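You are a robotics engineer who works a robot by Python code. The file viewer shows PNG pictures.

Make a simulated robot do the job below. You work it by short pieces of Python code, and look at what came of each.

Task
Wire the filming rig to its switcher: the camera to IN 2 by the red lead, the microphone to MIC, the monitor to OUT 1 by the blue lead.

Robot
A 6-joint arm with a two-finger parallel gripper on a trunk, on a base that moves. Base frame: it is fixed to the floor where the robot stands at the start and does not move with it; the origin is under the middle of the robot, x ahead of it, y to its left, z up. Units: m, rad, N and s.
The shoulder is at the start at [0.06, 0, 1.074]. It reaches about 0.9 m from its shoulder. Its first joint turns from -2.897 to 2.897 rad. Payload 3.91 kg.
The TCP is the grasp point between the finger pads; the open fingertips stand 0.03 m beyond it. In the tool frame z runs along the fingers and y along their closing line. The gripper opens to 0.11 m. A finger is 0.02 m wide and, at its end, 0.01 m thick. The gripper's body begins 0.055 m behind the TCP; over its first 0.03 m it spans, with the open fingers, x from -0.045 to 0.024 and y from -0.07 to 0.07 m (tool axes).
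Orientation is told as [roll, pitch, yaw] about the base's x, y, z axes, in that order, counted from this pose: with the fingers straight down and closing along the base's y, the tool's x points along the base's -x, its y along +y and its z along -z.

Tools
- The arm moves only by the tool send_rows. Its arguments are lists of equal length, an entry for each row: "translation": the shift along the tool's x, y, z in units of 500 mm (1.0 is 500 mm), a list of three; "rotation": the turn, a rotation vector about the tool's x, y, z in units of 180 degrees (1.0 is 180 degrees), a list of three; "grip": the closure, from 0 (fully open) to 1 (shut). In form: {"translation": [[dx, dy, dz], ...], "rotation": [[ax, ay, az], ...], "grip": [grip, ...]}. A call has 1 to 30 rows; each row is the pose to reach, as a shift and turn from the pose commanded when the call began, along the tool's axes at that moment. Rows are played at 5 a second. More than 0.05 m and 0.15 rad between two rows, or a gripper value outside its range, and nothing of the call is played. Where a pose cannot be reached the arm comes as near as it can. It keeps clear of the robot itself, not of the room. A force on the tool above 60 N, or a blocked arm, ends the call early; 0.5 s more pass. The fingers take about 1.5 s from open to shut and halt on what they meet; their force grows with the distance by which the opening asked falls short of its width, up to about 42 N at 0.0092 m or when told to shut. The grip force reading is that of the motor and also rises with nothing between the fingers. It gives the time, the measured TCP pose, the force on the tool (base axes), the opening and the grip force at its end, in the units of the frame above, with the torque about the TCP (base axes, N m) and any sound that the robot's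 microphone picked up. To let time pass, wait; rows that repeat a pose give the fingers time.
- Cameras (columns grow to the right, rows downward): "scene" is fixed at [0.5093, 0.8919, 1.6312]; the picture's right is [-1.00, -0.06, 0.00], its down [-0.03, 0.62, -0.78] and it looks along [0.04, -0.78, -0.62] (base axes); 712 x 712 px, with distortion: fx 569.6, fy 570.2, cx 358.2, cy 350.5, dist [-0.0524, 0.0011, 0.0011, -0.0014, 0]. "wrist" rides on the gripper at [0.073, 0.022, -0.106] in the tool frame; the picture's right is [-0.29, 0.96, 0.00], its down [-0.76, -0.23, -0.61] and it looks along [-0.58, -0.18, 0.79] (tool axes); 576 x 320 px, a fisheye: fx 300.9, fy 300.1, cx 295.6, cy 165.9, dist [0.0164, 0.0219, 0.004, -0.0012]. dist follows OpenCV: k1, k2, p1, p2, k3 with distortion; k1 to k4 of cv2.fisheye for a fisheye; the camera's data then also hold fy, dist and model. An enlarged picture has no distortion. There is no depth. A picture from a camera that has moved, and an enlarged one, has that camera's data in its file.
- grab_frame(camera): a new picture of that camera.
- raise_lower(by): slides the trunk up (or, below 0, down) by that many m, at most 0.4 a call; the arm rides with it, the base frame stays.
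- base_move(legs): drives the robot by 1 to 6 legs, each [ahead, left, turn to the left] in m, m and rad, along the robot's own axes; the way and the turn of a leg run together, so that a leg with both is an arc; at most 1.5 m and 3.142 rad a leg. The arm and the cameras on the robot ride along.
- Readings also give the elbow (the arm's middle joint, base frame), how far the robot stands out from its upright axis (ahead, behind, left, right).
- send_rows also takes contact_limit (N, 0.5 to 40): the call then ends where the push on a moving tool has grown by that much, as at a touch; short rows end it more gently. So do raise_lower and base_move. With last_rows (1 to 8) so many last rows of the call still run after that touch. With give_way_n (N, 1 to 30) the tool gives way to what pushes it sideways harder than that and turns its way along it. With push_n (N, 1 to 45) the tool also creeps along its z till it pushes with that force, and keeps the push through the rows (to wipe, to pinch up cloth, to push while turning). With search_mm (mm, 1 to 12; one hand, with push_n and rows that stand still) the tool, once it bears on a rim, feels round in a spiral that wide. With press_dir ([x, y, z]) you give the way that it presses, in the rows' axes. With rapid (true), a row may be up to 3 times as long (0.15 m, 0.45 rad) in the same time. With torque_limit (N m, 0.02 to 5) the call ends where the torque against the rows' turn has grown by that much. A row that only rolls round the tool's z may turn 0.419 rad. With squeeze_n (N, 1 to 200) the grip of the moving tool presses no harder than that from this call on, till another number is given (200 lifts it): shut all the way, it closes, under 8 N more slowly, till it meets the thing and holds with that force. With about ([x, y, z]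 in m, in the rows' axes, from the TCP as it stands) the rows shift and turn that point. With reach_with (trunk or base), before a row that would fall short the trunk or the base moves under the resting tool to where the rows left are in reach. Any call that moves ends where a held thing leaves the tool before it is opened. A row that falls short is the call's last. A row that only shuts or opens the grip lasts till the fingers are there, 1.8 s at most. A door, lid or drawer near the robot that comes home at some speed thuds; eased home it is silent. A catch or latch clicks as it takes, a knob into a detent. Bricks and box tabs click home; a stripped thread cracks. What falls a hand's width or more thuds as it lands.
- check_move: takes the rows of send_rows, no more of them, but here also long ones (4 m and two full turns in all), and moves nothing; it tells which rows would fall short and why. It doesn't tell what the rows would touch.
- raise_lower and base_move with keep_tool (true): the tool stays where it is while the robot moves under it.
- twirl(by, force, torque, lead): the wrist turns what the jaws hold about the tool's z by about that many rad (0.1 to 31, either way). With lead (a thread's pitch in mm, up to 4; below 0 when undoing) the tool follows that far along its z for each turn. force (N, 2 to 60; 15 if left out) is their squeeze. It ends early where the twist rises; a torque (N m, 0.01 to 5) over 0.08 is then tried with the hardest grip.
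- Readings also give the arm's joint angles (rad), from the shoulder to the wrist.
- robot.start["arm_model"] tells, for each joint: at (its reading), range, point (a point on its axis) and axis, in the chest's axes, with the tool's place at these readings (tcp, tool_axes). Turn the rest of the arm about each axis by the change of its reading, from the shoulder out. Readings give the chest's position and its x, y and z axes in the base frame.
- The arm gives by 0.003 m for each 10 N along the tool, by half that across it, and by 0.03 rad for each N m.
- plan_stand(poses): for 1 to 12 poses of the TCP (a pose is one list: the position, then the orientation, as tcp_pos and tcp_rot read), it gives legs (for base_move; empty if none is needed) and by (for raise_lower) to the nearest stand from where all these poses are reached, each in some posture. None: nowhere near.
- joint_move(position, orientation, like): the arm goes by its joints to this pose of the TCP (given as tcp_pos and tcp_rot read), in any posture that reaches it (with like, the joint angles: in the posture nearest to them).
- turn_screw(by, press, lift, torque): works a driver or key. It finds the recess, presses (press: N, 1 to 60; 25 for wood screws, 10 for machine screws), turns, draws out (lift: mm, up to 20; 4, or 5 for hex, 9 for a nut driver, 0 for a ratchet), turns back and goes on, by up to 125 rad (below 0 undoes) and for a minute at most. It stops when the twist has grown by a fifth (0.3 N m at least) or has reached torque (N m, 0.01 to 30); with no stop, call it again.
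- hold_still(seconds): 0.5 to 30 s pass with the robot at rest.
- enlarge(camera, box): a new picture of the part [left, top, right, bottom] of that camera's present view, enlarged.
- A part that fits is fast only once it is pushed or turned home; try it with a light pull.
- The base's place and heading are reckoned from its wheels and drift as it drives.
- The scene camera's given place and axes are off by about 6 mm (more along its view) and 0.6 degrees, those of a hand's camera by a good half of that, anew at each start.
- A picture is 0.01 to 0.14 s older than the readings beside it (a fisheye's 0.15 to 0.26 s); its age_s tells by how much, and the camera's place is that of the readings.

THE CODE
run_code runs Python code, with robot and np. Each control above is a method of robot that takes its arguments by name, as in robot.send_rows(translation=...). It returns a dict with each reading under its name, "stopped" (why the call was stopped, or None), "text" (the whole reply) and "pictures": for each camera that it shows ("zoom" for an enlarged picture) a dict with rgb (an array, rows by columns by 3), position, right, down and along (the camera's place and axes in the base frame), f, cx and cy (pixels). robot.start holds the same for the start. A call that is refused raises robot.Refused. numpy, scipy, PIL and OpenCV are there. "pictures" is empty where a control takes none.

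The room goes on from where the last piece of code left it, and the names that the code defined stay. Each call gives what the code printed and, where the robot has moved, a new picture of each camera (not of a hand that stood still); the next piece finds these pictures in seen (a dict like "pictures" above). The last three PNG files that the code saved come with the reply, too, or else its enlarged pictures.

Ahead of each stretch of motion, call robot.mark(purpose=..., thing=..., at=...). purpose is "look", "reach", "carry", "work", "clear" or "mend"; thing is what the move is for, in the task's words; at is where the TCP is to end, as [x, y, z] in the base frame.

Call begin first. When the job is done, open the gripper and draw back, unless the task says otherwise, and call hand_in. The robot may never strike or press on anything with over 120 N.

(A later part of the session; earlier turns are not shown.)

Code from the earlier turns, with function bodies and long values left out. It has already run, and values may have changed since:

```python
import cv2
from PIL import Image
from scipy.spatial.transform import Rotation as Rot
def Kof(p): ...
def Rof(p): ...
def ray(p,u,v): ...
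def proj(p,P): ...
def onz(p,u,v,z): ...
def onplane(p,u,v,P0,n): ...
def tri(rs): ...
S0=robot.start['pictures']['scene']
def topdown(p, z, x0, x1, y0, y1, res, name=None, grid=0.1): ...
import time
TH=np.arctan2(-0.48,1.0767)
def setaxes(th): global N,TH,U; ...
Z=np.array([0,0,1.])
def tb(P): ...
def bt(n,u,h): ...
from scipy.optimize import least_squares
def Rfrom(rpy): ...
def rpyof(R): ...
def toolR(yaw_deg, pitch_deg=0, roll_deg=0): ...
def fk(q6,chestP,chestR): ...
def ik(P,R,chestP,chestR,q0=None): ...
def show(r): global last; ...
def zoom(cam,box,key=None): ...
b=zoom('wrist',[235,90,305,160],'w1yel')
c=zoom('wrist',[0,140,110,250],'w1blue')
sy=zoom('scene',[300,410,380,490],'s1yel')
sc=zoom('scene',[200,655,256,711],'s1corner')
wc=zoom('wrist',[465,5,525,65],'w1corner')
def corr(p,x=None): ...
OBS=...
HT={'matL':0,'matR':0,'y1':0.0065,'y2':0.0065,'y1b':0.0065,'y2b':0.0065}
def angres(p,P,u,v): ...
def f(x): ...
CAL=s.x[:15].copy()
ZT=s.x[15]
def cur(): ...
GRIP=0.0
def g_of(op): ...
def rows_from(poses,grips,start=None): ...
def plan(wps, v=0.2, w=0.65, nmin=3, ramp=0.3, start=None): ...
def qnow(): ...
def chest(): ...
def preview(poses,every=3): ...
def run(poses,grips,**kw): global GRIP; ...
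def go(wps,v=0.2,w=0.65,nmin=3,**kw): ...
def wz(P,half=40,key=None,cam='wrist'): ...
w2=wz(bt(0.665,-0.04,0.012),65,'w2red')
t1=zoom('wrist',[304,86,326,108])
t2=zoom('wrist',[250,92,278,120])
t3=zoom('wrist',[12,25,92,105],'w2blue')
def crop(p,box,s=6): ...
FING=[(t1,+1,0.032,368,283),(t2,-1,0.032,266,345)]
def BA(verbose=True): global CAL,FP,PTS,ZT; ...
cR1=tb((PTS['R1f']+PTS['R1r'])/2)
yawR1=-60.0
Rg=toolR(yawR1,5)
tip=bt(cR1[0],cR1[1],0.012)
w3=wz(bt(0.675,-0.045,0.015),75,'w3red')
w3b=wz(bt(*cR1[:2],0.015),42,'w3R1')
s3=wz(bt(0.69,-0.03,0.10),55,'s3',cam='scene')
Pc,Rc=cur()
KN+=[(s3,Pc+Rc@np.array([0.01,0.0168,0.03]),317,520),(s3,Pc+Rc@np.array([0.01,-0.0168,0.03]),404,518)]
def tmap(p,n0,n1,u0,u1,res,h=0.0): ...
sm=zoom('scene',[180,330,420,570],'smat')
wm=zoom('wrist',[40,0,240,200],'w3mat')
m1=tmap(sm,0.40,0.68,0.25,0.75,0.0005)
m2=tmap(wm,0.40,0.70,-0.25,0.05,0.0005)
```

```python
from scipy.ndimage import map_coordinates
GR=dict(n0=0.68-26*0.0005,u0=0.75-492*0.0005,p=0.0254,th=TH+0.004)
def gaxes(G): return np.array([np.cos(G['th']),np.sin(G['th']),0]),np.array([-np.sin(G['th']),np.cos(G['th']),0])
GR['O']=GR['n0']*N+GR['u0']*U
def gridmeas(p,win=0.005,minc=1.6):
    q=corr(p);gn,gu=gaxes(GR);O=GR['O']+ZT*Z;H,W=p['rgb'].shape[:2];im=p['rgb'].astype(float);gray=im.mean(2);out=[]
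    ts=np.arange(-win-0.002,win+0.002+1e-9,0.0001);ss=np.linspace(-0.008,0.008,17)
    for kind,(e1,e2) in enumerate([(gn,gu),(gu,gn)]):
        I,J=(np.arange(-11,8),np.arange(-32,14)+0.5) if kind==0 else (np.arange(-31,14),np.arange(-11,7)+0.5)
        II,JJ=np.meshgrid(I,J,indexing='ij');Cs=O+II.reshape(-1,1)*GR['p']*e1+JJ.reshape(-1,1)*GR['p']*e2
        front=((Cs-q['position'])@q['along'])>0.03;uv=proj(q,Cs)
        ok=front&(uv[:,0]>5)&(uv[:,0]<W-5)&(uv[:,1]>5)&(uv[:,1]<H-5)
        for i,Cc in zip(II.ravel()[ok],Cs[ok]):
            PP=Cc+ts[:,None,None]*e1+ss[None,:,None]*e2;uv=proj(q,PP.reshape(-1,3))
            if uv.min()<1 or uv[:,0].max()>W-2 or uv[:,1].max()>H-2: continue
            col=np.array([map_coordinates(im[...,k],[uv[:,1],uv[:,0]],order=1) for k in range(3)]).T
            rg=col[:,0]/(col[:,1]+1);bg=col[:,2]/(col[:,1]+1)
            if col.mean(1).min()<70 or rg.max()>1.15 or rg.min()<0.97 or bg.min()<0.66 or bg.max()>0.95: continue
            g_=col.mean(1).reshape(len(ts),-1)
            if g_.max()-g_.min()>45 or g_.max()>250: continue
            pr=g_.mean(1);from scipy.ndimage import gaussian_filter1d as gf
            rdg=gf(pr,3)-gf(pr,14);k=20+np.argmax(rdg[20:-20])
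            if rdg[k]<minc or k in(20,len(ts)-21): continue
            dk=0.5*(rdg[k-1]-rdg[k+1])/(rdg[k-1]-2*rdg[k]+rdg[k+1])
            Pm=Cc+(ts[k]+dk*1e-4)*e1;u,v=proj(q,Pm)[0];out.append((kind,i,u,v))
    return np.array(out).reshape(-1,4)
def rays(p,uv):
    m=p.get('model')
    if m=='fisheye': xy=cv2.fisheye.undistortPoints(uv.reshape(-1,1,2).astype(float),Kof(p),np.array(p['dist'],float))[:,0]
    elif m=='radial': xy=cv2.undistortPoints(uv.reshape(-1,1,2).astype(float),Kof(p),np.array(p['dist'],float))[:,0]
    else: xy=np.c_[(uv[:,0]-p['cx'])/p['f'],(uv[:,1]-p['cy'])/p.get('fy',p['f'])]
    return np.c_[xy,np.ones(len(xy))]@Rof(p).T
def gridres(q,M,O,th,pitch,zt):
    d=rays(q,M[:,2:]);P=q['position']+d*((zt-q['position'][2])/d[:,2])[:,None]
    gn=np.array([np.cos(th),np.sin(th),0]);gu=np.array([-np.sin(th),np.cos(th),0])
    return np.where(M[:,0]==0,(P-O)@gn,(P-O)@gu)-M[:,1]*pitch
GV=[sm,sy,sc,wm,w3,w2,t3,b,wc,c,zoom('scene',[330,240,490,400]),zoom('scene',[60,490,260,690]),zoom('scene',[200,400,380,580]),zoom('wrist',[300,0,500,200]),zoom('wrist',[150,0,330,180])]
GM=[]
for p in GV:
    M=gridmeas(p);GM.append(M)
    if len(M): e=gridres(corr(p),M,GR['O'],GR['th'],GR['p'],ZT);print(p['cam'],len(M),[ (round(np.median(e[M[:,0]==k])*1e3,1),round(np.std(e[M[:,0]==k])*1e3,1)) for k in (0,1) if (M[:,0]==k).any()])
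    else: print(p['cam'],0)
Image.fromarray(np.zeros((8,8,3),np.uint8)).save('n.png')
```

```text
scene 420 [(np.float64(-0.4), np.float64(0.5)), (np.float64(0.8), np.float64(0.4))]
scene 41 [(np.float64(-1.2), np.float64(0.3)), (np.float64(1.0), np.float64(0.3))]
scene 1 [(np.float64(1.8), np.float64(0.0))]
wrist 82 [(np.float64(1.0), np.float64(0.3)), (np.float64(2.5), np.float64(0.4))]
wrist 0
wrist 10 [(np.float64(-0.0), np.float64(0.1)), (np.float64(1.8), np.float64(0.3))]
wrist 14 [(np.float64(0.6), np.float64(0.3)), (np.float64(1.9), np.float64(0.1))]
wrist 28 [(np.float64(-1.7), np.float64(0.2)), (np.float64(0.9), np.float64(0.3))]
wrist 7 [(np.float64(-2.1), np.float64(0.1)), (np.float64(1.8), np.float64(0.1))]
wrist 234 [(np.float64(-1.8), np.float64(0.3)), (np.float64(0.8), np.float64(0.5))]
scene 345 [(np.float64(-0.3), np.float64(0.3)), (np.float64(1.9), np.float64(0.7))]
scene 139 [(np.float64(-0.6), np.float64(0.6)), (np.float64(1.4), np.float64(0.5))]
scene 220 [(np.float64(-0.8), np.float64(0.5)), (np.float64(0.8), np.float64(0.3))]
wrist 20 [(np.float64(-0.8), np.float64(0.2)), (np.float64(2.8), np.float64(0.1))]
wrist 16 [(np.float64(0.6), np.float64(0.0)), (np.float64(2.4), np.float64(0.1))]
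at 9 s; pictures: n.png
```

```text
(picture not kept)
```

```python
def vkey(p): return tuple(np.round(p['tcp_pos'],4))
VERR={}
def BA(verbose=True,sp=0.0006,sr=0.0025):
    global CAL,ZT,PTS,FP,VERR
    names=list(OBS);views=[]
    for p in [o[0] for n in names for o in OBS[n]]+[p for p,M in zip(GV,GM) if len(M)]:
        if p['cam']=='wrist' and vkey(p) not in views: views.append(vkey(p))
    nv=len(views);b0=24;base=b0+6*nv
    def cv(p,x):
        q=corr(p,x)
        if p['cam']=='wrist':
            i=views.index(vkey(p));e=x[b0+6*i:b0+6+6*i];D=Rot.from_rotvec(e[3:]).as_matrix()
            q['position']=D@(q['position']-p['tcp_pos'])+p['tcp_pos']+e[:3];q['right'],q['down'],q['along']=(D@Rof(q)).T
        return q
    def f(x):
        r=[x[0:3]/0.008,x[3:6]/0.009,x[6:9]/0.0025,x[9:12]/0.005,x[12:14]/0.005,x[14:15]/0.01,[(x[16]-0.021)/0.002],x[17:20]/0.001]
        for i in range(nv): r+= [x[b0+6*i:b0+3+6*i]/sp,x[b0+3+6*i:b0+6+6*i]/sr]
        for i,n in enumerate(names):
            P=x[base+3*i:base+3+3*i]
            for p,u,v in OBS[n]: r.append(angres(cv(p,x),P,u,v)/(0.0005 if p['cam']=='scene' else 0.0015))
            h=HT.get(n)
            if h is not None: r.append([(P[2]-x[15]-(x[16] if h=='top' else h))/0.0007])
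        for p,P,u,v in KN: r.append(angres(corr(p,x),P,u,v)/0.0015)
        for p,sg,op,u,v in FING:
            P=p['tcp_pos']+Rfrom(p['tcp_rot'])@np.array([0.01+x[17],sg*(op/2+x[18]),0.03+x[19]]);r.append(angres(corr(p,x),P,u,v)/0.0015)
        for p,M in zip(GV,GM):
            if len(M): r.append(gridres(cv(p,x),M,np.array([x[20],x[21],0]),x[22],x[23],x[15])/((0.0004 if p['cam']=='scene' else 0.00015)*max(1,np.sqrt(len(M)/40))))
        return np.concatenate(r)
    x0=np.r_[CAL,ZT,0.020,np.zeros(3),GR['O'][:2],GR['th'],GR['p'],np.concatenate([VERR.get(k,np.zeros(6)) for k in views]),np.concatenate([PTS[n] if n in PTS else tri([ray(corr(p),u,v) for p,u,v in OBS[n]])[0] for n in names])]
    s=least_squares(f,x0,loss='soft_l1',f_scale=2.0,x_scale=0.001,max_nfev=15);C=np.linalg.inv(s.jac.T@s.jac);x=s.x
    CAL=x[:15].copy();ZT=x[15];PTS=dict(zip(names,x[base:].reshape(-1,3)));FP=x[17:20]
    GR.update(O=np.array([x[20],x[21],0]),th=x[22],p=x[23]);VERR={k:x[b0+6*i:b0+6+6*i] for i,k in enumerate(views)}
    print('cost',s.cost,'n',len(s.fun)-len(x),'\nscene',x[:6],'\nhand',x[6:12],np.sqrt(np.diag(C))[6:12],'\ndrift',x[12:15],'ZT',ZT,'+-',np.sqrt(C[15,15]).round(4),'plug w',x[16],'fing',FP,'\ngrid',GR['O'],np.degrees(GR['th']),GR['p'])
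    for k,e in VERR.items(): print(tb(k).round(3),(e*1e3).round(1))
    for p,M in zip(GV,GM):
        if len(M): print(p['cam'][0],len(M),round(1e3*np.median(np.abs(gridres(cv(p,x),M,GR['O'],GR['th'],GR['p'],ZT))),3),end='; ')
    print()
    if verbose:
        for n in names: print(n,tb(PTS[n]))
t0=time.time();BA();print(time.time()-t0)
```

```text
cost 240.83762933606607 n 1664 
scene [-0.0018  0.0049  0.0039  0.0029 -0.0015 -0.0009] 
hand [-0.0006 -0.001  -0.0022 -0.0001  0.0024 -0.0119] [0.0007 0.0003 0.0011 0.0014 0.0015 0.0018] 
drift [0.0002 0.     0.0004] ZT 0.8614597403404023 +- 0.001 plug w 0.019303322213592402 fing [-0.0003  0.001  -0.0006] 
grid [0.8144 0.1837 0.    ] -24.09843887143257 0.025403250525303143
[0.295 0.534 0.338] [-0.2 -0.4 -0.6 -0.8  1.1  1.7]
[0.06  0.322 0.338] [ 0.  0.  0. -0. -0.  0.]
[ 0.668 -0.005  0.116] [ 0.1 -0.1  0.3  0.2  0.4  0.2]
[ 0.687 -0.029  0.064] [-0.5  0.1  0.7  0.  -1.2  0.3]
s 420 0.195; s 41 0.191; s 1 0.395; w 82 0.161; w 10 0.088; w 14 0.105; w 28 0.208; w 7 0.079; w 234 0.186; s 345 0.181; s 139 0.168; s 220 0.163; w 20 0.139; w 16 0.124; 
matL [ 0.3713  0.8436 -0.0001]
matR [ 0.3825 -0.2973 -0.    ]
y1 [0.4465 0.4082 0.0064]
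y2 [0.4092 0.4199 0.0064]
y1b [0.4623 0.4572 0.0066]
y2b [0.4251 0.4688 0.0066]
R1tip [ 0.7024 -0.0529  0.0155]
R1f [ 0.6976 -0.0445  0.0193]
R1r [ 0.6844 -0.0223  0.0191]
R2tip [ 0.667  -0.0722  0.0164]
R2f [ 0.6623 -0.0641  0.0193]
R2r [ 0.6495 -0.0413  0.0193]
monc [ 0.7017 -0.0912 -0.0001]
14.036702632904053
at 9 s; pictures: none, as the robot has not moved
```

```python
setaxes(GR['th'])
d=tb(PTS['R1f'])-tb(PTS['R1r']);yawR1=np.degrees(np.arctan2(d[1],d[0]));cR1=tb((PTS['R1f']+PTS['R1r'])/2);print(yawR1,cR1)
Rg=toolR(yawR1,5);tip=bt(cR1[0],cR1[1],0.0112)
p,g=plan([(tip-Rg[:,2]*0.03,Rg)],v=0.06)
p=p+[p[-1]];g=np.r_[g,1.0]
r=run(p,g)
w4=wz(bt(*cR1[:2],0.015),55,'w4R1')
s4=wz(bt(cR1[0],cR1[1],0.02),25,'s4',cam='scene')
```

```text
-59.82163083158574 [ 0.6907 -0.0399  0.0192]
t 11.0 stop None | tb [ 0.6891 -0.0386  0.0398] rpy [  0.1  -4.9 -83.7] F(n,u,z) [ 0.7 -0.3 -0.3] T [-0.04, -0.01, -0.01] open 0.0109 gf 42.5 q [0.51, 1.038, 0.0, 1.002, -0.049, 1.026, 0.553]
["joints allow a turn about the tool's z of: [2.443, -3.491]"]
at 11 s; pictures: scene, wrist, 059_zoom.png, 061_zoom.png
```

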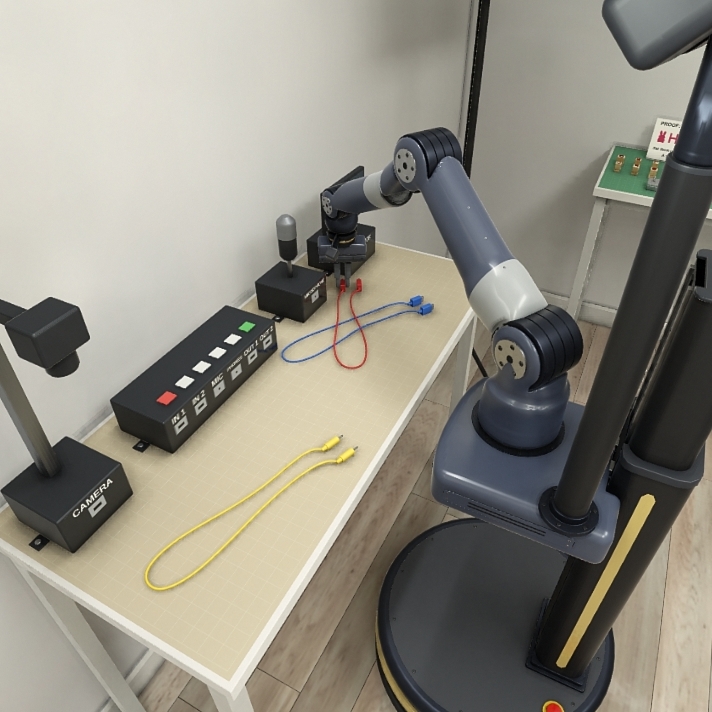

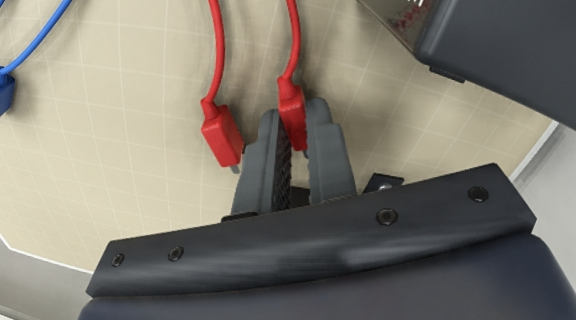

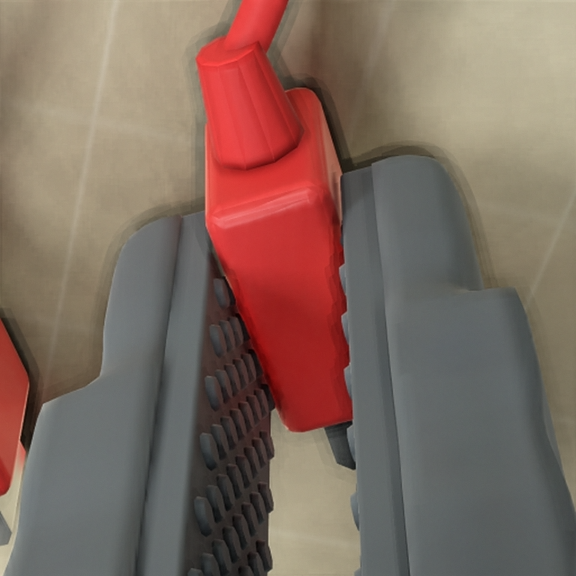

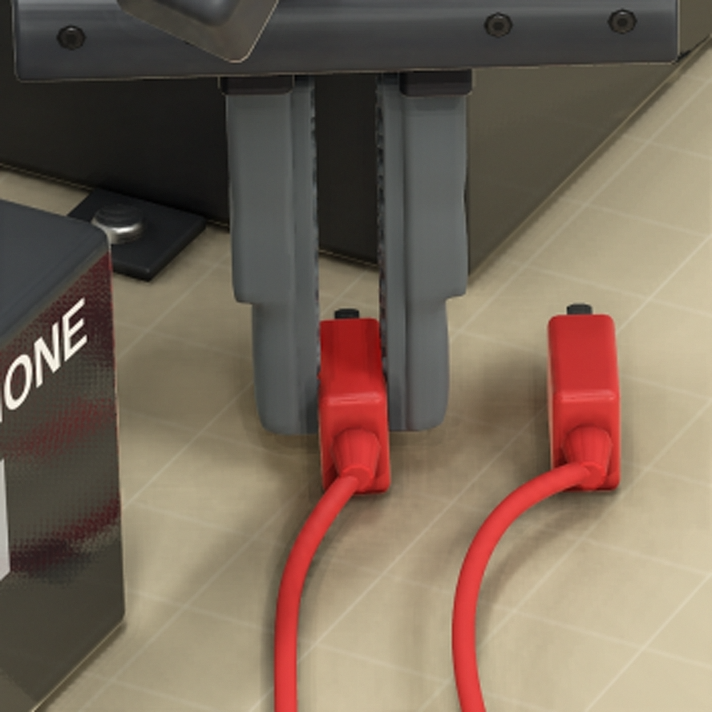

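```python
Sc=corr(S0)
for n,(u,v) in dict(swA=(172,453),swB=(277,348),camA=(72,552),camB=(133,492),micA=(304,324),micB=(327,302),monA=(350,277),monB=(375,253)).items(): print(n,tb(onz(Sc,u,v,ZT)))
NF=0.702
for n,(u,v) in dict(CAM=(97.5,506),IN1=(181,425.5),IN2=(201,406.5),MIC=(220,388),OUT1=(253,357),MICRO=(315.5,296.5),MON=(363.5,250.5)).items(): print(n,tb(onplane(Sc,u,v,NF*N,N)))
t=tb(last['tcp_pos'])
wps=[(bt(t[0]-0.008,t[1]+0.012,0.085),toolR(yawR1+2,5)),
     (bt(0.61,0.10,0.145),toolR(-45,5,3)),
     (bt(0.56,0.38,0.14),toolR(-12,5,24)),
     (bt(0.595,0.60,0.075),toolR(0,5,41)),
     (bt(0.597,0.605,0.037),toolR(0,5,42))]
p,g=plan(wps,v=0.17);preview(p);print(robot.check_move(**rows_from(p,g))['text'])
```

```text
swA [0.7041 0.5771 0.    ]
swB [0.7048 0.2381 0.    ]
camA [ 0.7058  0.8028 -0.    ]
camB [ 0.7042  0.6739 -0.    ]
micA [0.699  0.1347 0.    ]
micB [0.697  0.0311 0.    ]
monA [ 0.7017 -0.0976  0.    ]
monB [ 0.6997 -0.2422  0.    ]
CAM [0.702  0.7387 0.0409]
IN1 [0.702  0.5435 0.0403]
IN2 [0.702  0.4884 0.0397]
MIC [0.702  0.432  0.0401]
OUT1 [0.702  0.3244 0.0383]
MICRO [0.702  0.0738 0.0394]
MON [ 0.702  -0.1757  0.0395]
0 [ 0.689 -0.038  0.043] [ 0.51  1.03  1.01 -0.05  1.03  0.55] err 0.0000 wrist [ 0.68 -0.02  0.25] elbow [0.43 0.12 0.42]
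3 [ 0.669 -0.008  0.105] [ 0.48  0.86  1.13 -0.04  1.08  0.51] err 0.0000 wrist [0.66 0.01 0.31] elbow [0.4  0.14 0.47]
6 [0.623 0.069 0.141] [ 0.4   0.62  1.42 -0.    1.    0.44] err 0.0000 wrist [0.61 0.08 0.35] elbow [0.34 0.19 0.53]
9 [0.593 0.161 0.145] [0.26 0.47 1.65 0.08 0.9  0.35] err 0.0000 wrist [0.57 0.15 0.35] elbow [0.3  0.23 0.55]
12 [0.572 0.256 0.143] [0.11 0.39 1.79 0.27 0.83 0.16] err 0.0000 wrist [0.54 0.22 0.34] elbow [0.28 0.25 0.56]
15 [0.561 0.353 0.141] [-0.06  0.38  1.85  0.49  0.77 -0.01] err 0.0000 wrist [0.53 0.28 0.33] elbow [0.28 0.27 0.56]
18 [0.565 0.449 0.133] [-0.25  0.46  1.8   0.69  0.71 -0.09] err 0.0000 wrist [0.53 0.35 0.31] elbow [0.3  0.29 0.55]
21 [0.581 0.543 0.112] [-0.4   0.63  1.67  0.9   0.67 -0.21] err 0.0000 wrist [0.56 0.42 0.28] elbow [0.35 0.33 0.52]
24 [0.596 0.604 0.056] [-0.47  0.84  1.56  1.18  0.64 -0.45] err 0.0000 wrist [0.58 0.47 0.21] elbow [0.4  0.38 0.48]
26 [0.597 0.605 0.037] [-0.47  0.89  1.55  1.24  0.63 -0.52] err 0.0000 wrist [0.58 0.47 0.19] elbow [0.41 0.38 0.46]
every row is in reach
at 11 s; pictures: scene, wrist
```

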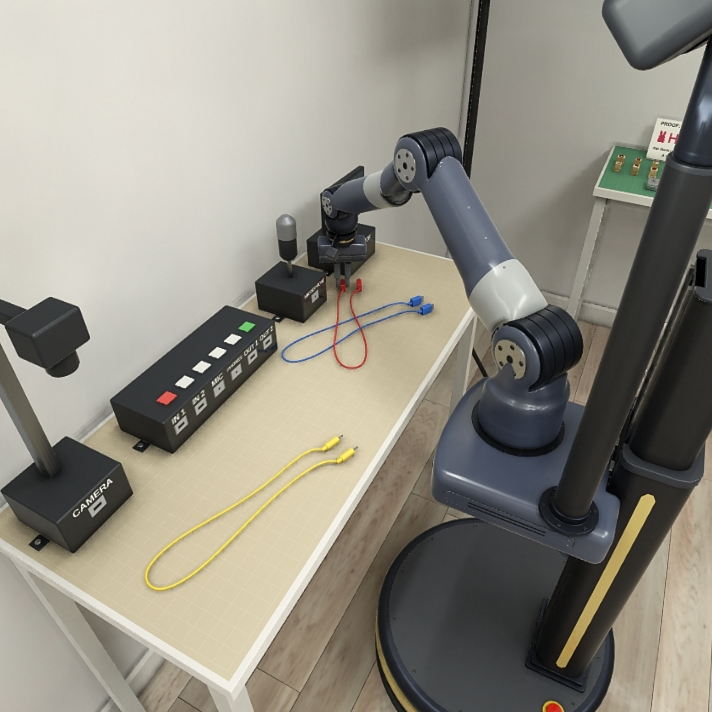

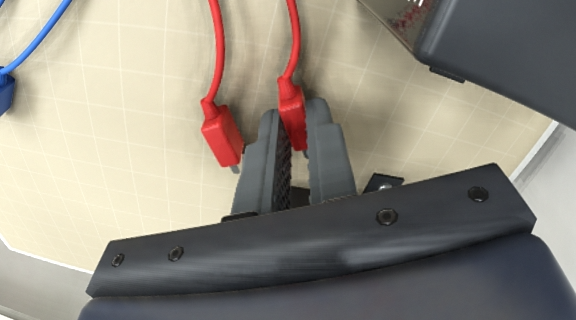

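```python
robot.mark(purpose='carry',thing='red lead, first plug',at=wps[-1][0].tolist())
r=run(p,g)
Pc,Rc=cur()
w5=wz(Pc+Rc[:,2]*0.03,70,'w5')
s5=wz(Pc+Rc[:,2]*0.02,45,'s5',cam='scene')
s5b=zoom('scene',[260,250,450,440])
```

```text
t 17.3 stop None | tb [0.5982 0.6057 0.037 ] rpy [ 42.2  -3.4 -27.6] F(n,u,z) [-0.2 -1.1 -0.2] T [0.0, -0.01, -0.01] open 0.0109 gf 42.0 q [-0.463, 0.89, 0.0, 1.548, 1.237, 0.632, -0.52]
["joints allow a turn about the tool's z of: [3.491, -2.443]"]
at 17 s; pictures: scene, wrist, 067_zoom.png, 069_zoom.png, 070_zoom.png
```

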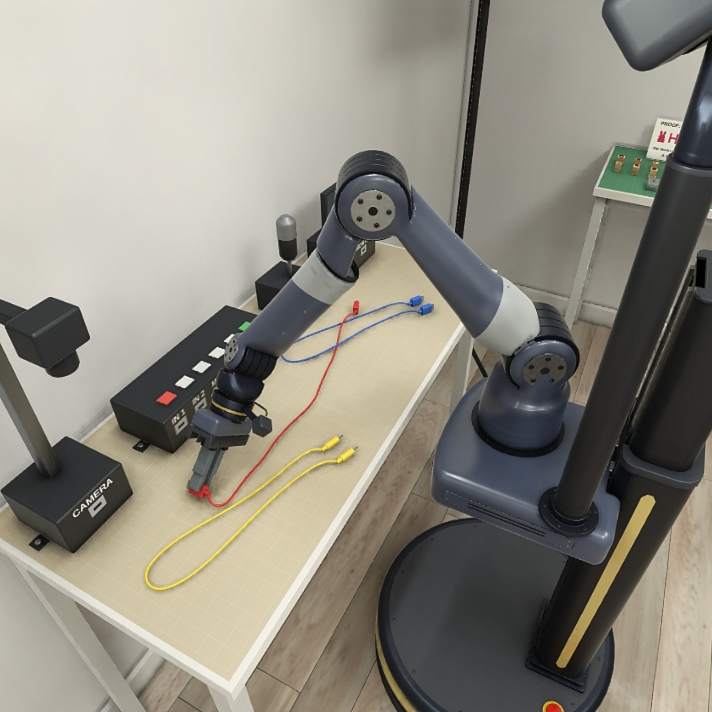

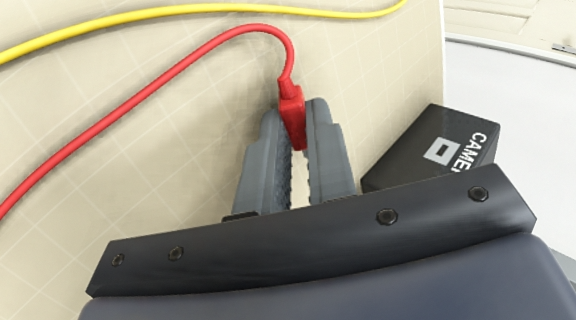

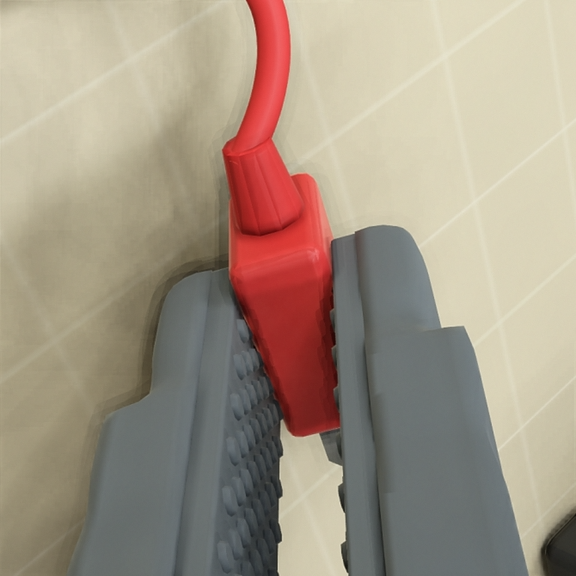

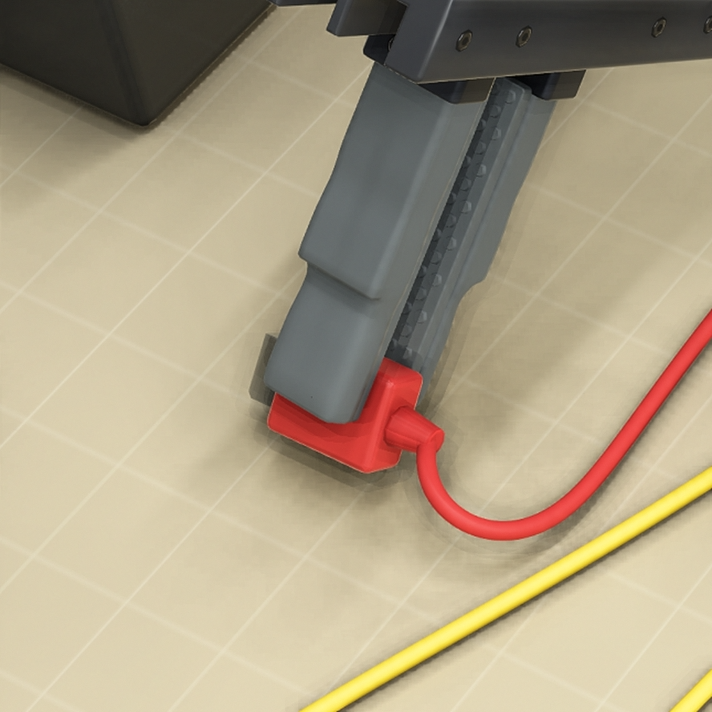

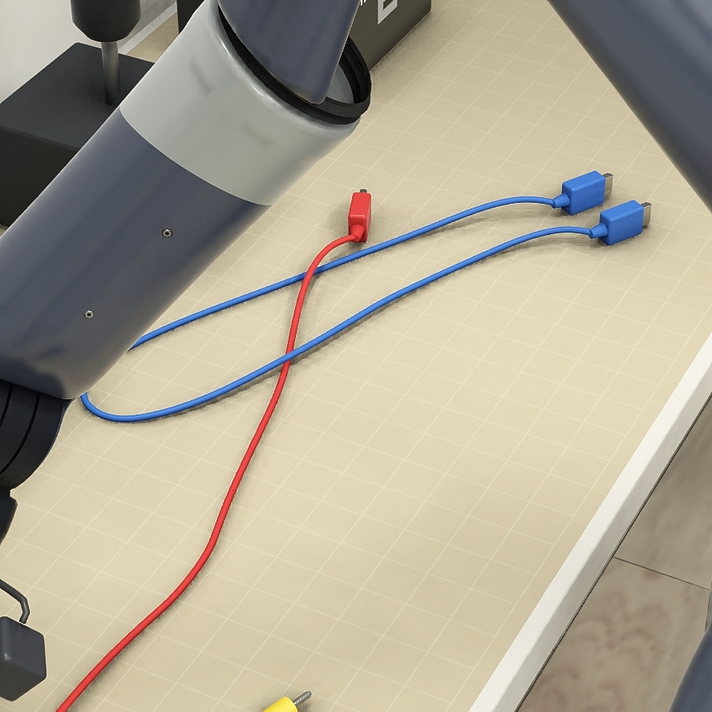

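```python
GV.append(w5);GM.append(gridmeas(w5))
wcam=zoom('wrist',[410,115,500,205],'w5cam')
wm5=zoom('wrist',[40,0,260,220]);GV.append(wm5);GM.append(gridmeas(wm5));print([len(m) for m in GM[-2:]])
Pc,Rc=cur()
p=[(Pc-Z*0.0005*k,Rc) for k in range(1,11)]
r=run(p,np.ones(len(p)),contact_limit=2.5)
```

```text
[6, 16]
t 20.1 stop stopped in row 10: the force on the tool changed by as much as was asked; the commanded pose now lies on the row's line, as far along as the tool got | tb [0.5992 0.6064 0.0321] rpy [ 42.2  -3.4 -27.6] F(n,u,z) [-0.1 -0.5  0.6] T [-0.02, -0.04, -0.02] open 0.0105 gf 41.7 q [-0.464, 0.901, 0.0, 1.545, 1.248, 0.628, -0.532]
["joints allow a turn about the tool's z of: [3.491, -2.443]", "stopped in row 10: the force on the tool changed by as much as was asked; the commanded pose now lies on the row's line, as far along as the tool got"]
at 20 s; pictures: scene, wrist, 072_zoom.png, 073_zoom.png
```

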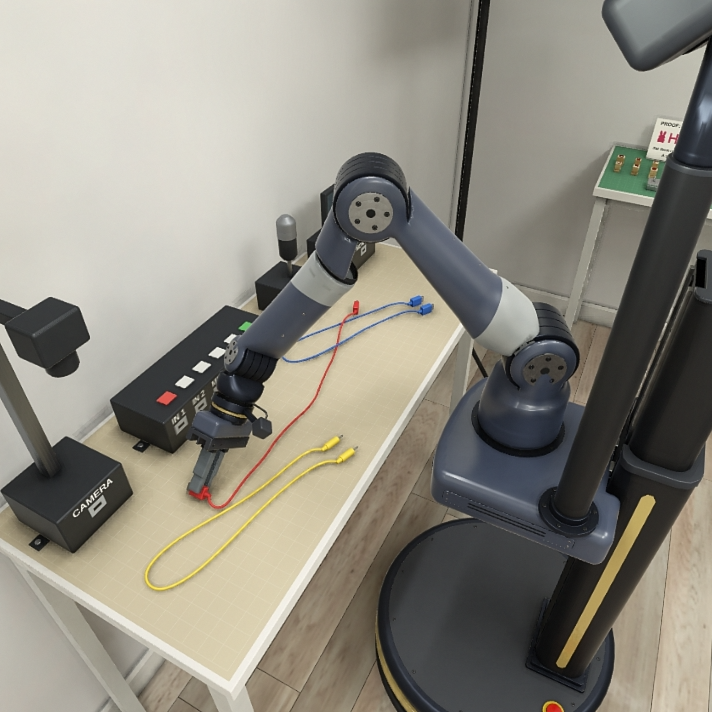

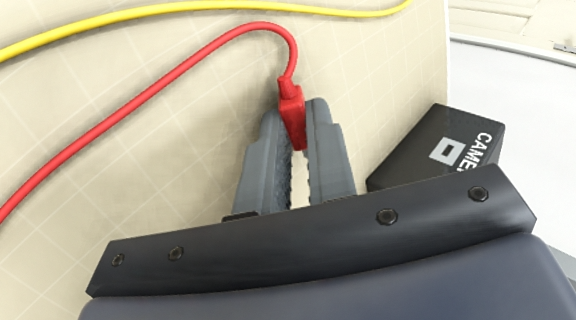

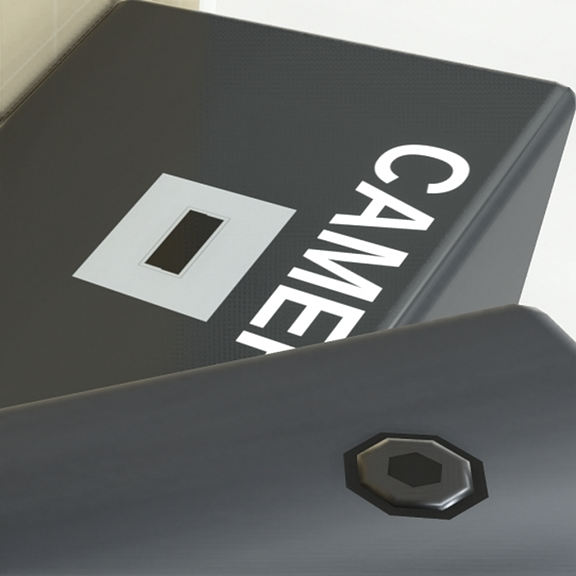

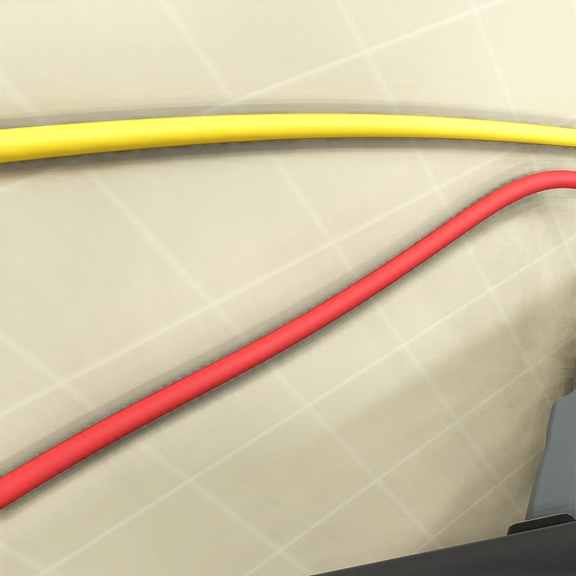

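```python
w6cam=zoom('wrist',[426,132,466,172],'w6cam')
s6cam=zoom('scene',[79,488,115,524],'s6cam')
Image.fromarray(crop(w6cam,(190,170,400,380),4)).save('c.png')
Image.fromarray(w6cam['rgb']).save('d.png');Image.fromarray(s6cam['rgb']).save('e.png')
```

```text
at 20 s; pictures: c.png, d.png, e.png
```

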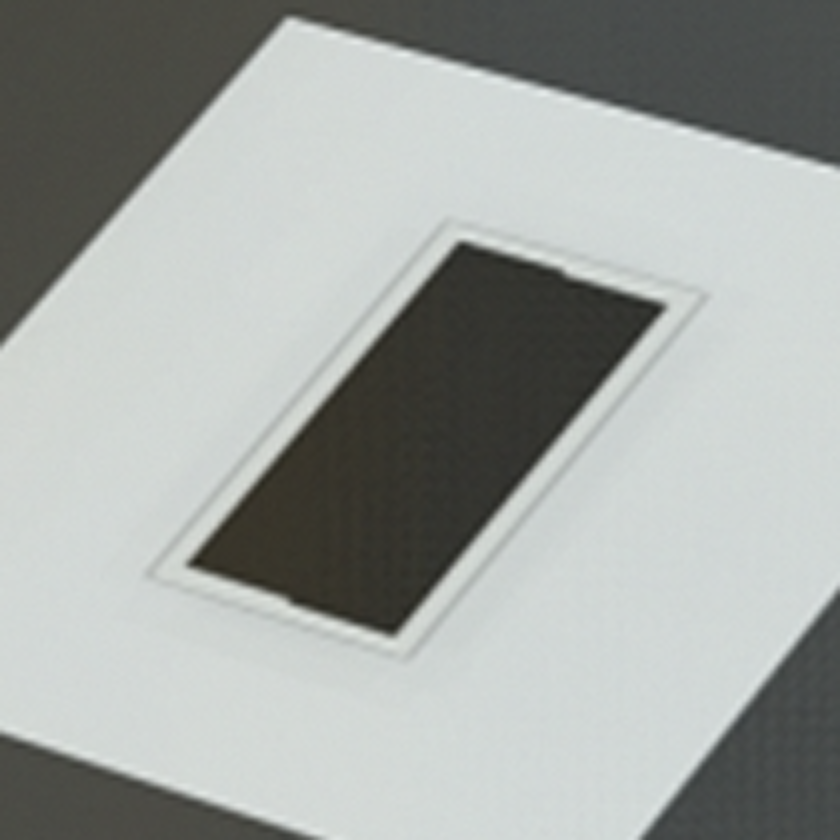

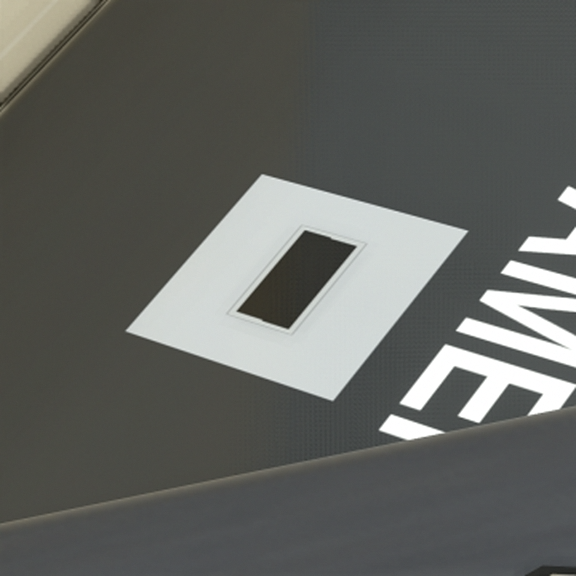

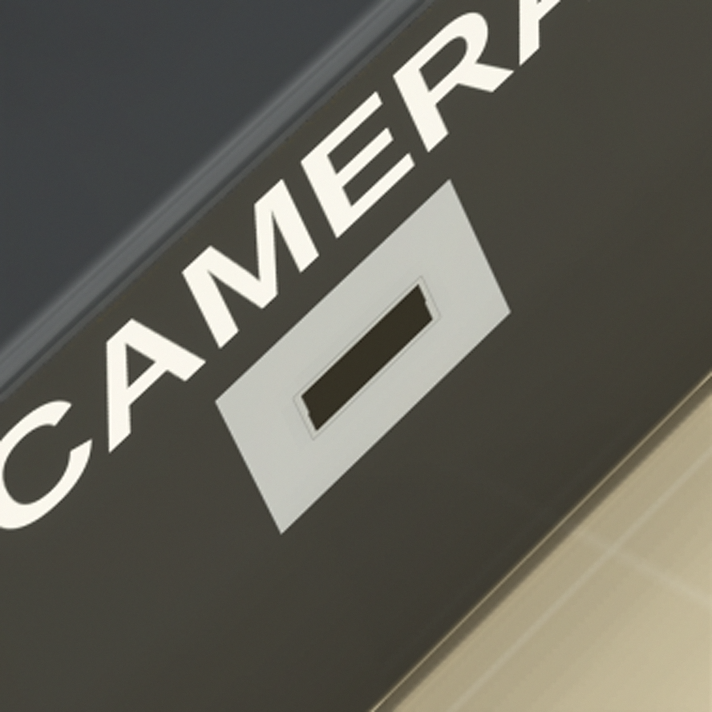

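```python
def release_rows(sgn,yaw,pitch,roll,hover,Rh,op_h=0.042):
    # sgn=+1: hand leans to the right of the plug's axis
    Pc,Rc=cur();op0=last['opening']
    def low(op): return np.array([0,-sgn*(op/2+0.011),0.03])
    L0=Pc+Rc@low(op0);y=TH+np.radians(yaw);side=-sgn*np.array([-np.sin(y),np.cos(y),0]);ax=np.array([np.cos(y),np.sin(y),0])
    sched=[(0.0,0.015,0,0.0006),(0.002,0.019,0,0.001),(0.007,0.023,0,0.001),(0.013,0.028,0,0.001),(0.019,0.033,1,0.0012),(0.024,0.038,4,0.003),(0.026,op_h,9,0.008)]
    ps=[];gs=[]
    for x,op,dr,dz in sched:
        R=Rot.from_rotvec(-ax*sgn*np.radians(dr)).as_matrix()@Rc
        ps.append((L0+side*x+Z*dz-R@low(op),R));gs.append(g_of(op))
    gs=[gs[0]]+gs[:-1]      # fingers lead the arm, so give them one row later
    rv=Rot.from_matrix(Rh@ps[-1][1].T).as_rotvec();n=int(np.ceil(np.linalg.norm(rv)/0.105));P1,R1=ps[-1]
    for k in range(1,n+1):
        s=k/n;s=1-(1-s)**1.3
        ps.append((P1+(hover-P1)*s,Rot.from_rotvec(rv*s).as_matrix()@R1));gs.append(g_of(op_h))
    return ps,gs
def tipmin(P,R,op): return min(tb(P+R@np.array([x,y,0.03]))[2] for x in(-0.01,0.01) for y in(-op/2-0.011,op/2+0.011))
PIT=25
Rh=toolR(0,PIT);tipg=bt(0.600,0.619,0.006)
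p,g=release_rows(+1,0,5,42,tipg-Rh[:,2]*(0.03+0.032),Rh)
for (P,R),gg in zip(p,g): print(tb(P),round(gg,3),round(tipmin(P,R,0.11*(1-gg)),4))
preview(p,4);print(robot.check_move(**rows_from(p,g))['text'])
robot.mark(purpose='work',thing='red lead, first plug: lay it flat',at=p[-1][0].tolist())
r=run(p,g)
w7=wz(bt(0.6,0.619,0.006),70,'w7')
s7=wz(bt(0.6,0.619,0.01),40,'s7',cam='scene')
```

```text
[0.5992 0.6081 0.0342] 0.864 -0.0009
[0.5992 0.6076 0.036 ] 0.864 0.0008
[0.5993 0.6041 0.0373] 0.827 0.0008
[0.5993 0.5999 0.039 ] 0.791 0.0011
[0.5993 0.5965 0.0409] 0.745 0.0013
[0.5993 0.5956 0.0441] 0.7 0.003
[0.5993 0.5989 0.0496] 0.655 0.0075
[0.5947 0.6025 0.0519] 0.618 0.0095
[0.5903 0.606  0.054 ] 0.618 0.0131
[0.5861 0.6093 0.0561] 0.618 0.0169
[0.5823 0.6123 0.058 ] 0.618 0.0209
[0.5788 0.6151 0.0597] 0.618 0.0247
[0.5758 0.6174 0.0612] 0.618 0.0283
[0.5738 0.619  0.0622] 0.618 0.0308
0 [0.599 0.608 0.034] [-0.47  0.9   1.54  1.24  0.63 -0.52] err 0.0000 wrist [0.58 0.47 0.19] elbow [0.41 0.38 0.46]
4 [0.599 0.596 0.041] [-0.45  0.87  1.56  1.2   0.63 -0.49] err 0.0000 wrist [0.58 0.46 0.19] elbow [0.41 0.38 0.47]
8 [0.59  0.606 0.054] [-0.62  0.79  1.53  0.4   0.46  0.31] err 0.0000 wrist [0.55 0.53 0.24] elbow [0.36 0.4  0.49]
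12 [0.576 0.617 0.061] [-0.82  0.79  1.49 -0.48  0.6   1.19] err 0.0000 wrist [0.49 0.61 0.25] elbow [0.33 0.44 0.49]
13 [0.574 0.619 0.062] [-0.85  0.8   1.48 -0.56  0.64  1.26] err 0.0000 wrist [0.49 0.62 0.25] elbow [0.33 0.44 0.49]
every row is in reach
t 23.1 stop None | tb [0.5744 0.618  0.0625] rpy [  0.1 -25.  -24.1] F(n,u,z) [ 0.  -0.3 -0.2] T [-0.01, -0.04, -0.01] open 0.0419 gf 0.2 q [-0.84, 0.792, 0.0, 1.482, -0.552, 0.641, 1.248]
["joints allow a turn about the tool's z of: [1.745, -4.189]"]
at 23 s; pictures: scene, wrist, 081_zoom.png, 083_zoom.png
```

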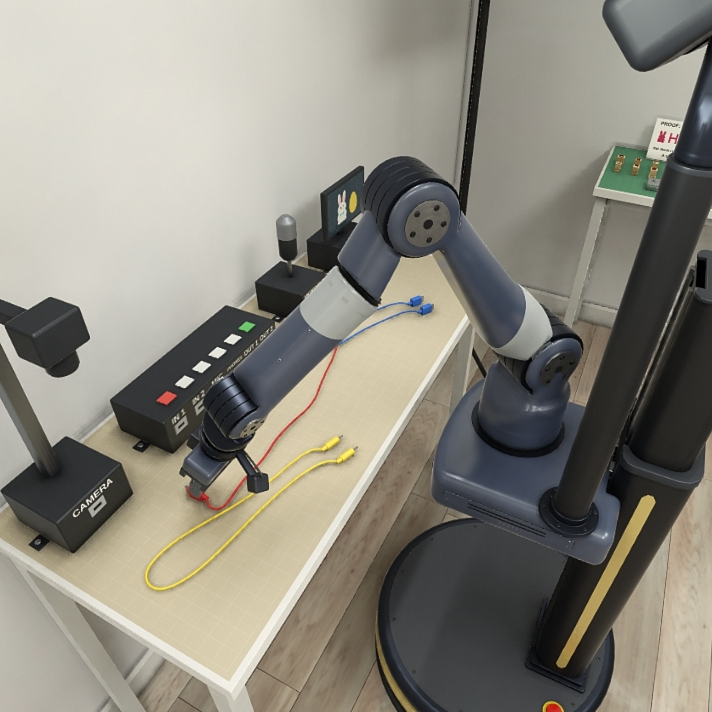

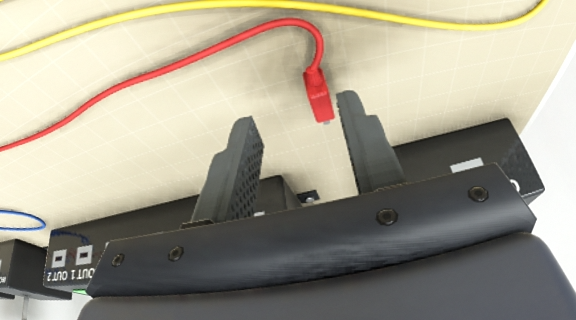

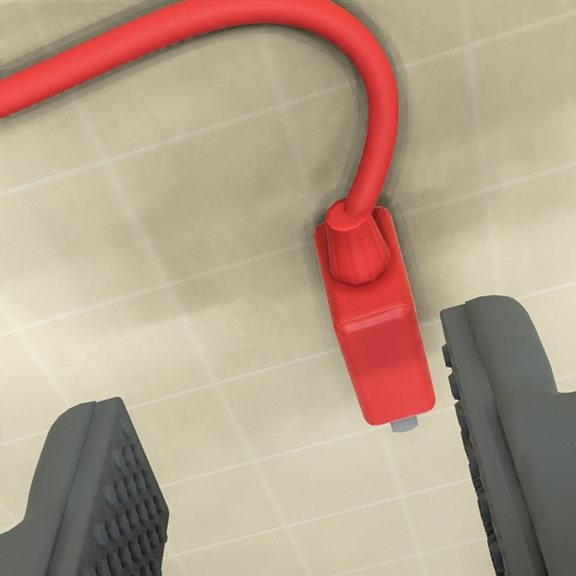

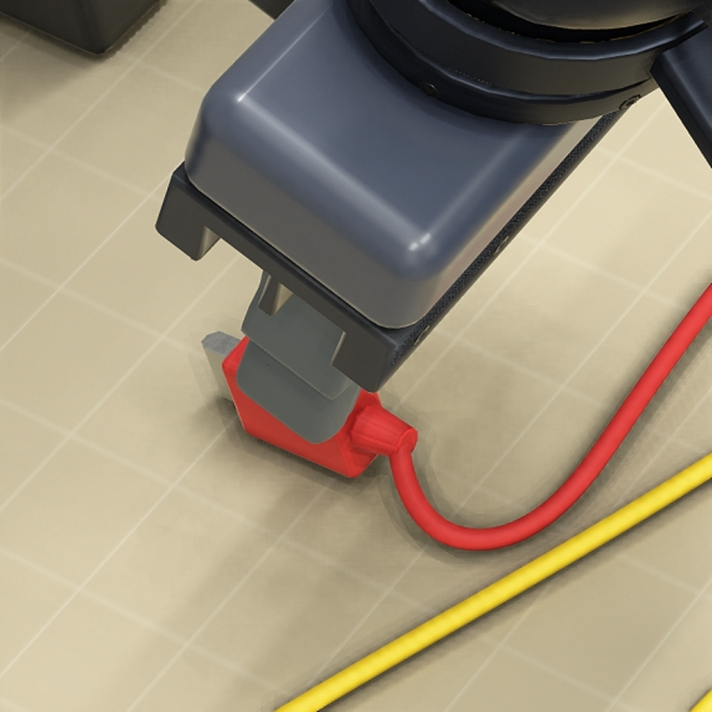

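```python
w7b=zoom('wrist',[308,100,346,138],'w7b')
w7c=zoom('wrist',[220,0,380,160],'w7c')
s7b=zoom('scene',[176,474,216,514],'s7b')
Image.fromarray(np.hstack([crop(w7b,(230,280,350,400),5),crop(s7b,(120,180,320,380),3)])).save('c.png')
Image.fromarray(w7c['rgb']).save('d.png');Image.fromarray(s7b['rgb']).save('e.png')
q=corr(w7)
for nm,(u,v,h) in dict(f=(403,416,0.0195),r=(371,321,0.0195),bl=(315,228,0.001),br=(388,207,0.001),boot=(349,214,0.00975)).items(): print(nm,tb(onz(q,u,v,ZT+h)))
```

```text
f [0.6177 0.6328 0.0195]
r [0.5927 0.6321 0.0195]
bl [0.5901 0.6267 0.001 ]
br [0.5901 0.6382 0.001 ]
boot [0.5808 0.6328 0.0098]
at 23 s; pictures: c.png, d.png, e.png
```

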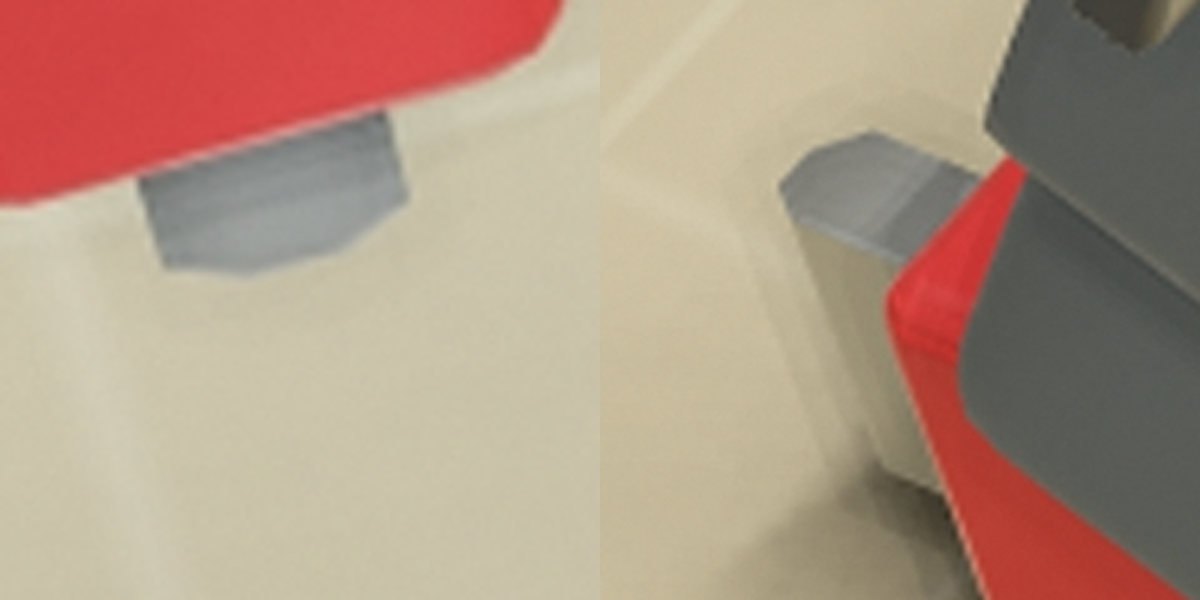

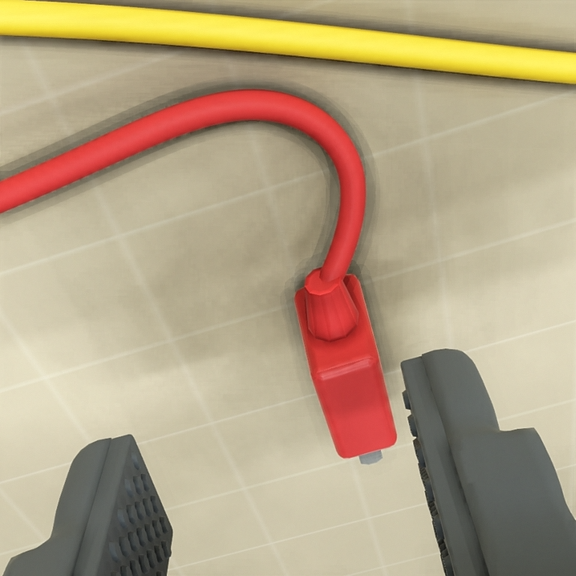

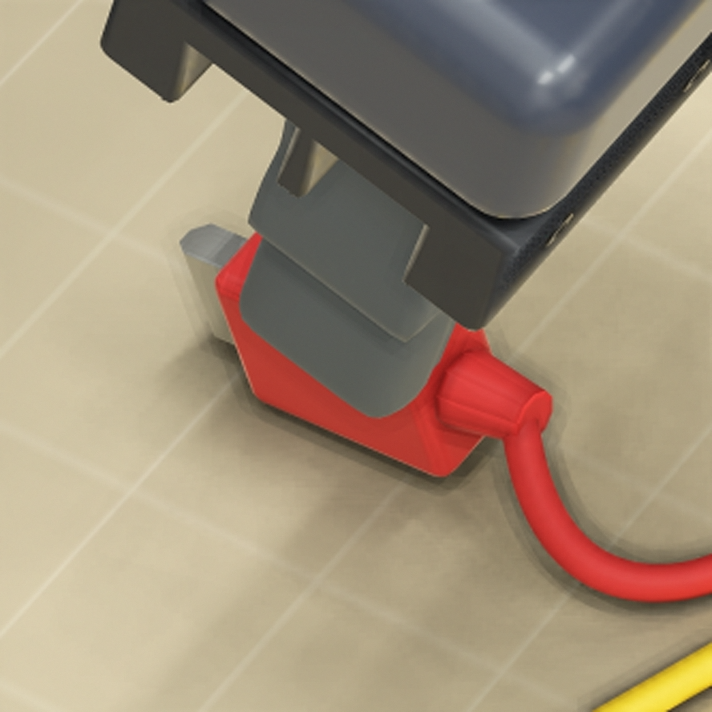

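```python
def tip_rows(C,yaw,sgn,op,pit=PIT,W=0.0195,T=0.011):
    # C: centre of the standing plug (n,u); sgn=+1 pushes it to its right with the left finger
    R=toolR(yaw,pit);y=TH+np.radians(yaw);ax=np.array([np.cos(y),np.sin(y),0]);sd=-sgn*np.array([-np.sin(y),np.cos(y),0])
    piv=bt(C[0],C[1],0)+sd*T/2-ax*0.003;corner=np.array([0.01,sgn*op/2,0.03]);pts=[]
    for th,s in [(0,0.0155),(15,0.0157),(32,0.016),(48,0.0163),(63,0.0166),(76,0.0168),(84,0.0168)]:
        t=np.radians(th);pts.append((-T*np.cos(t)+s*np.sin(t),T*np.sin(t)+s*np.cos(t)))
    pts=[(-T-0.0045,0.024),(-T-0.0035,0.0165)]+pts
    return [(piv+sd*x+Z*h-R@corner,R) for x,h in pts]
p=tip_rows((0.605,0.6325),1.5,+1,0.042)
Pc,Rc=cur();p=[((Pc+p[0][0])/2,p[0][1])]+p
for P,R in p: print(tb(P))
robot.mark(purpose='mend',thing='red lead, first plug: tip it flat',at=p[-1][0].tolist())
r=run(p,[GRIP]*len(p))
w8=wz(bt(0.605,0.617,0.006),70,'w8')
s8=wz(bt(0.6,0.617,0.01),30,'s8',cam='scene')
```

```text
[0.5866 0.6197 0.059 ]
[0.5987 0.6213 0.0554]
[0.5987 0.6203 0.0479]
[0.5988 0.6168 0.0469]
[0.5989 0.6124 0.0494]
[0.5991 0.6067 0.0508]
[0.5992 0.6011 0.0505]
[0.5993 0.596  0.0488]
[0.5994 0.5922 0.0462]
[0.5995 0.5903 0.0441]
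t 25.4 stop None | tb [0.5984 0.5898 0.045 ] rpy [ -0.4 -25.  -22.4] F(n,u,z) [-0.1 -0.1  1. ] T [0.04, -0.03, 0.04] open 0.0419 gf 0.3 q [-0.761, 0.822, 0.0, 1.501, -0.572, 0.56, 1.182]
["joints allow a turn about the tool's z of: [1.745, -4.189]"]
at 26 s; pictures: scene, wrist, 090_zoom.png, 092_zoom.png
```

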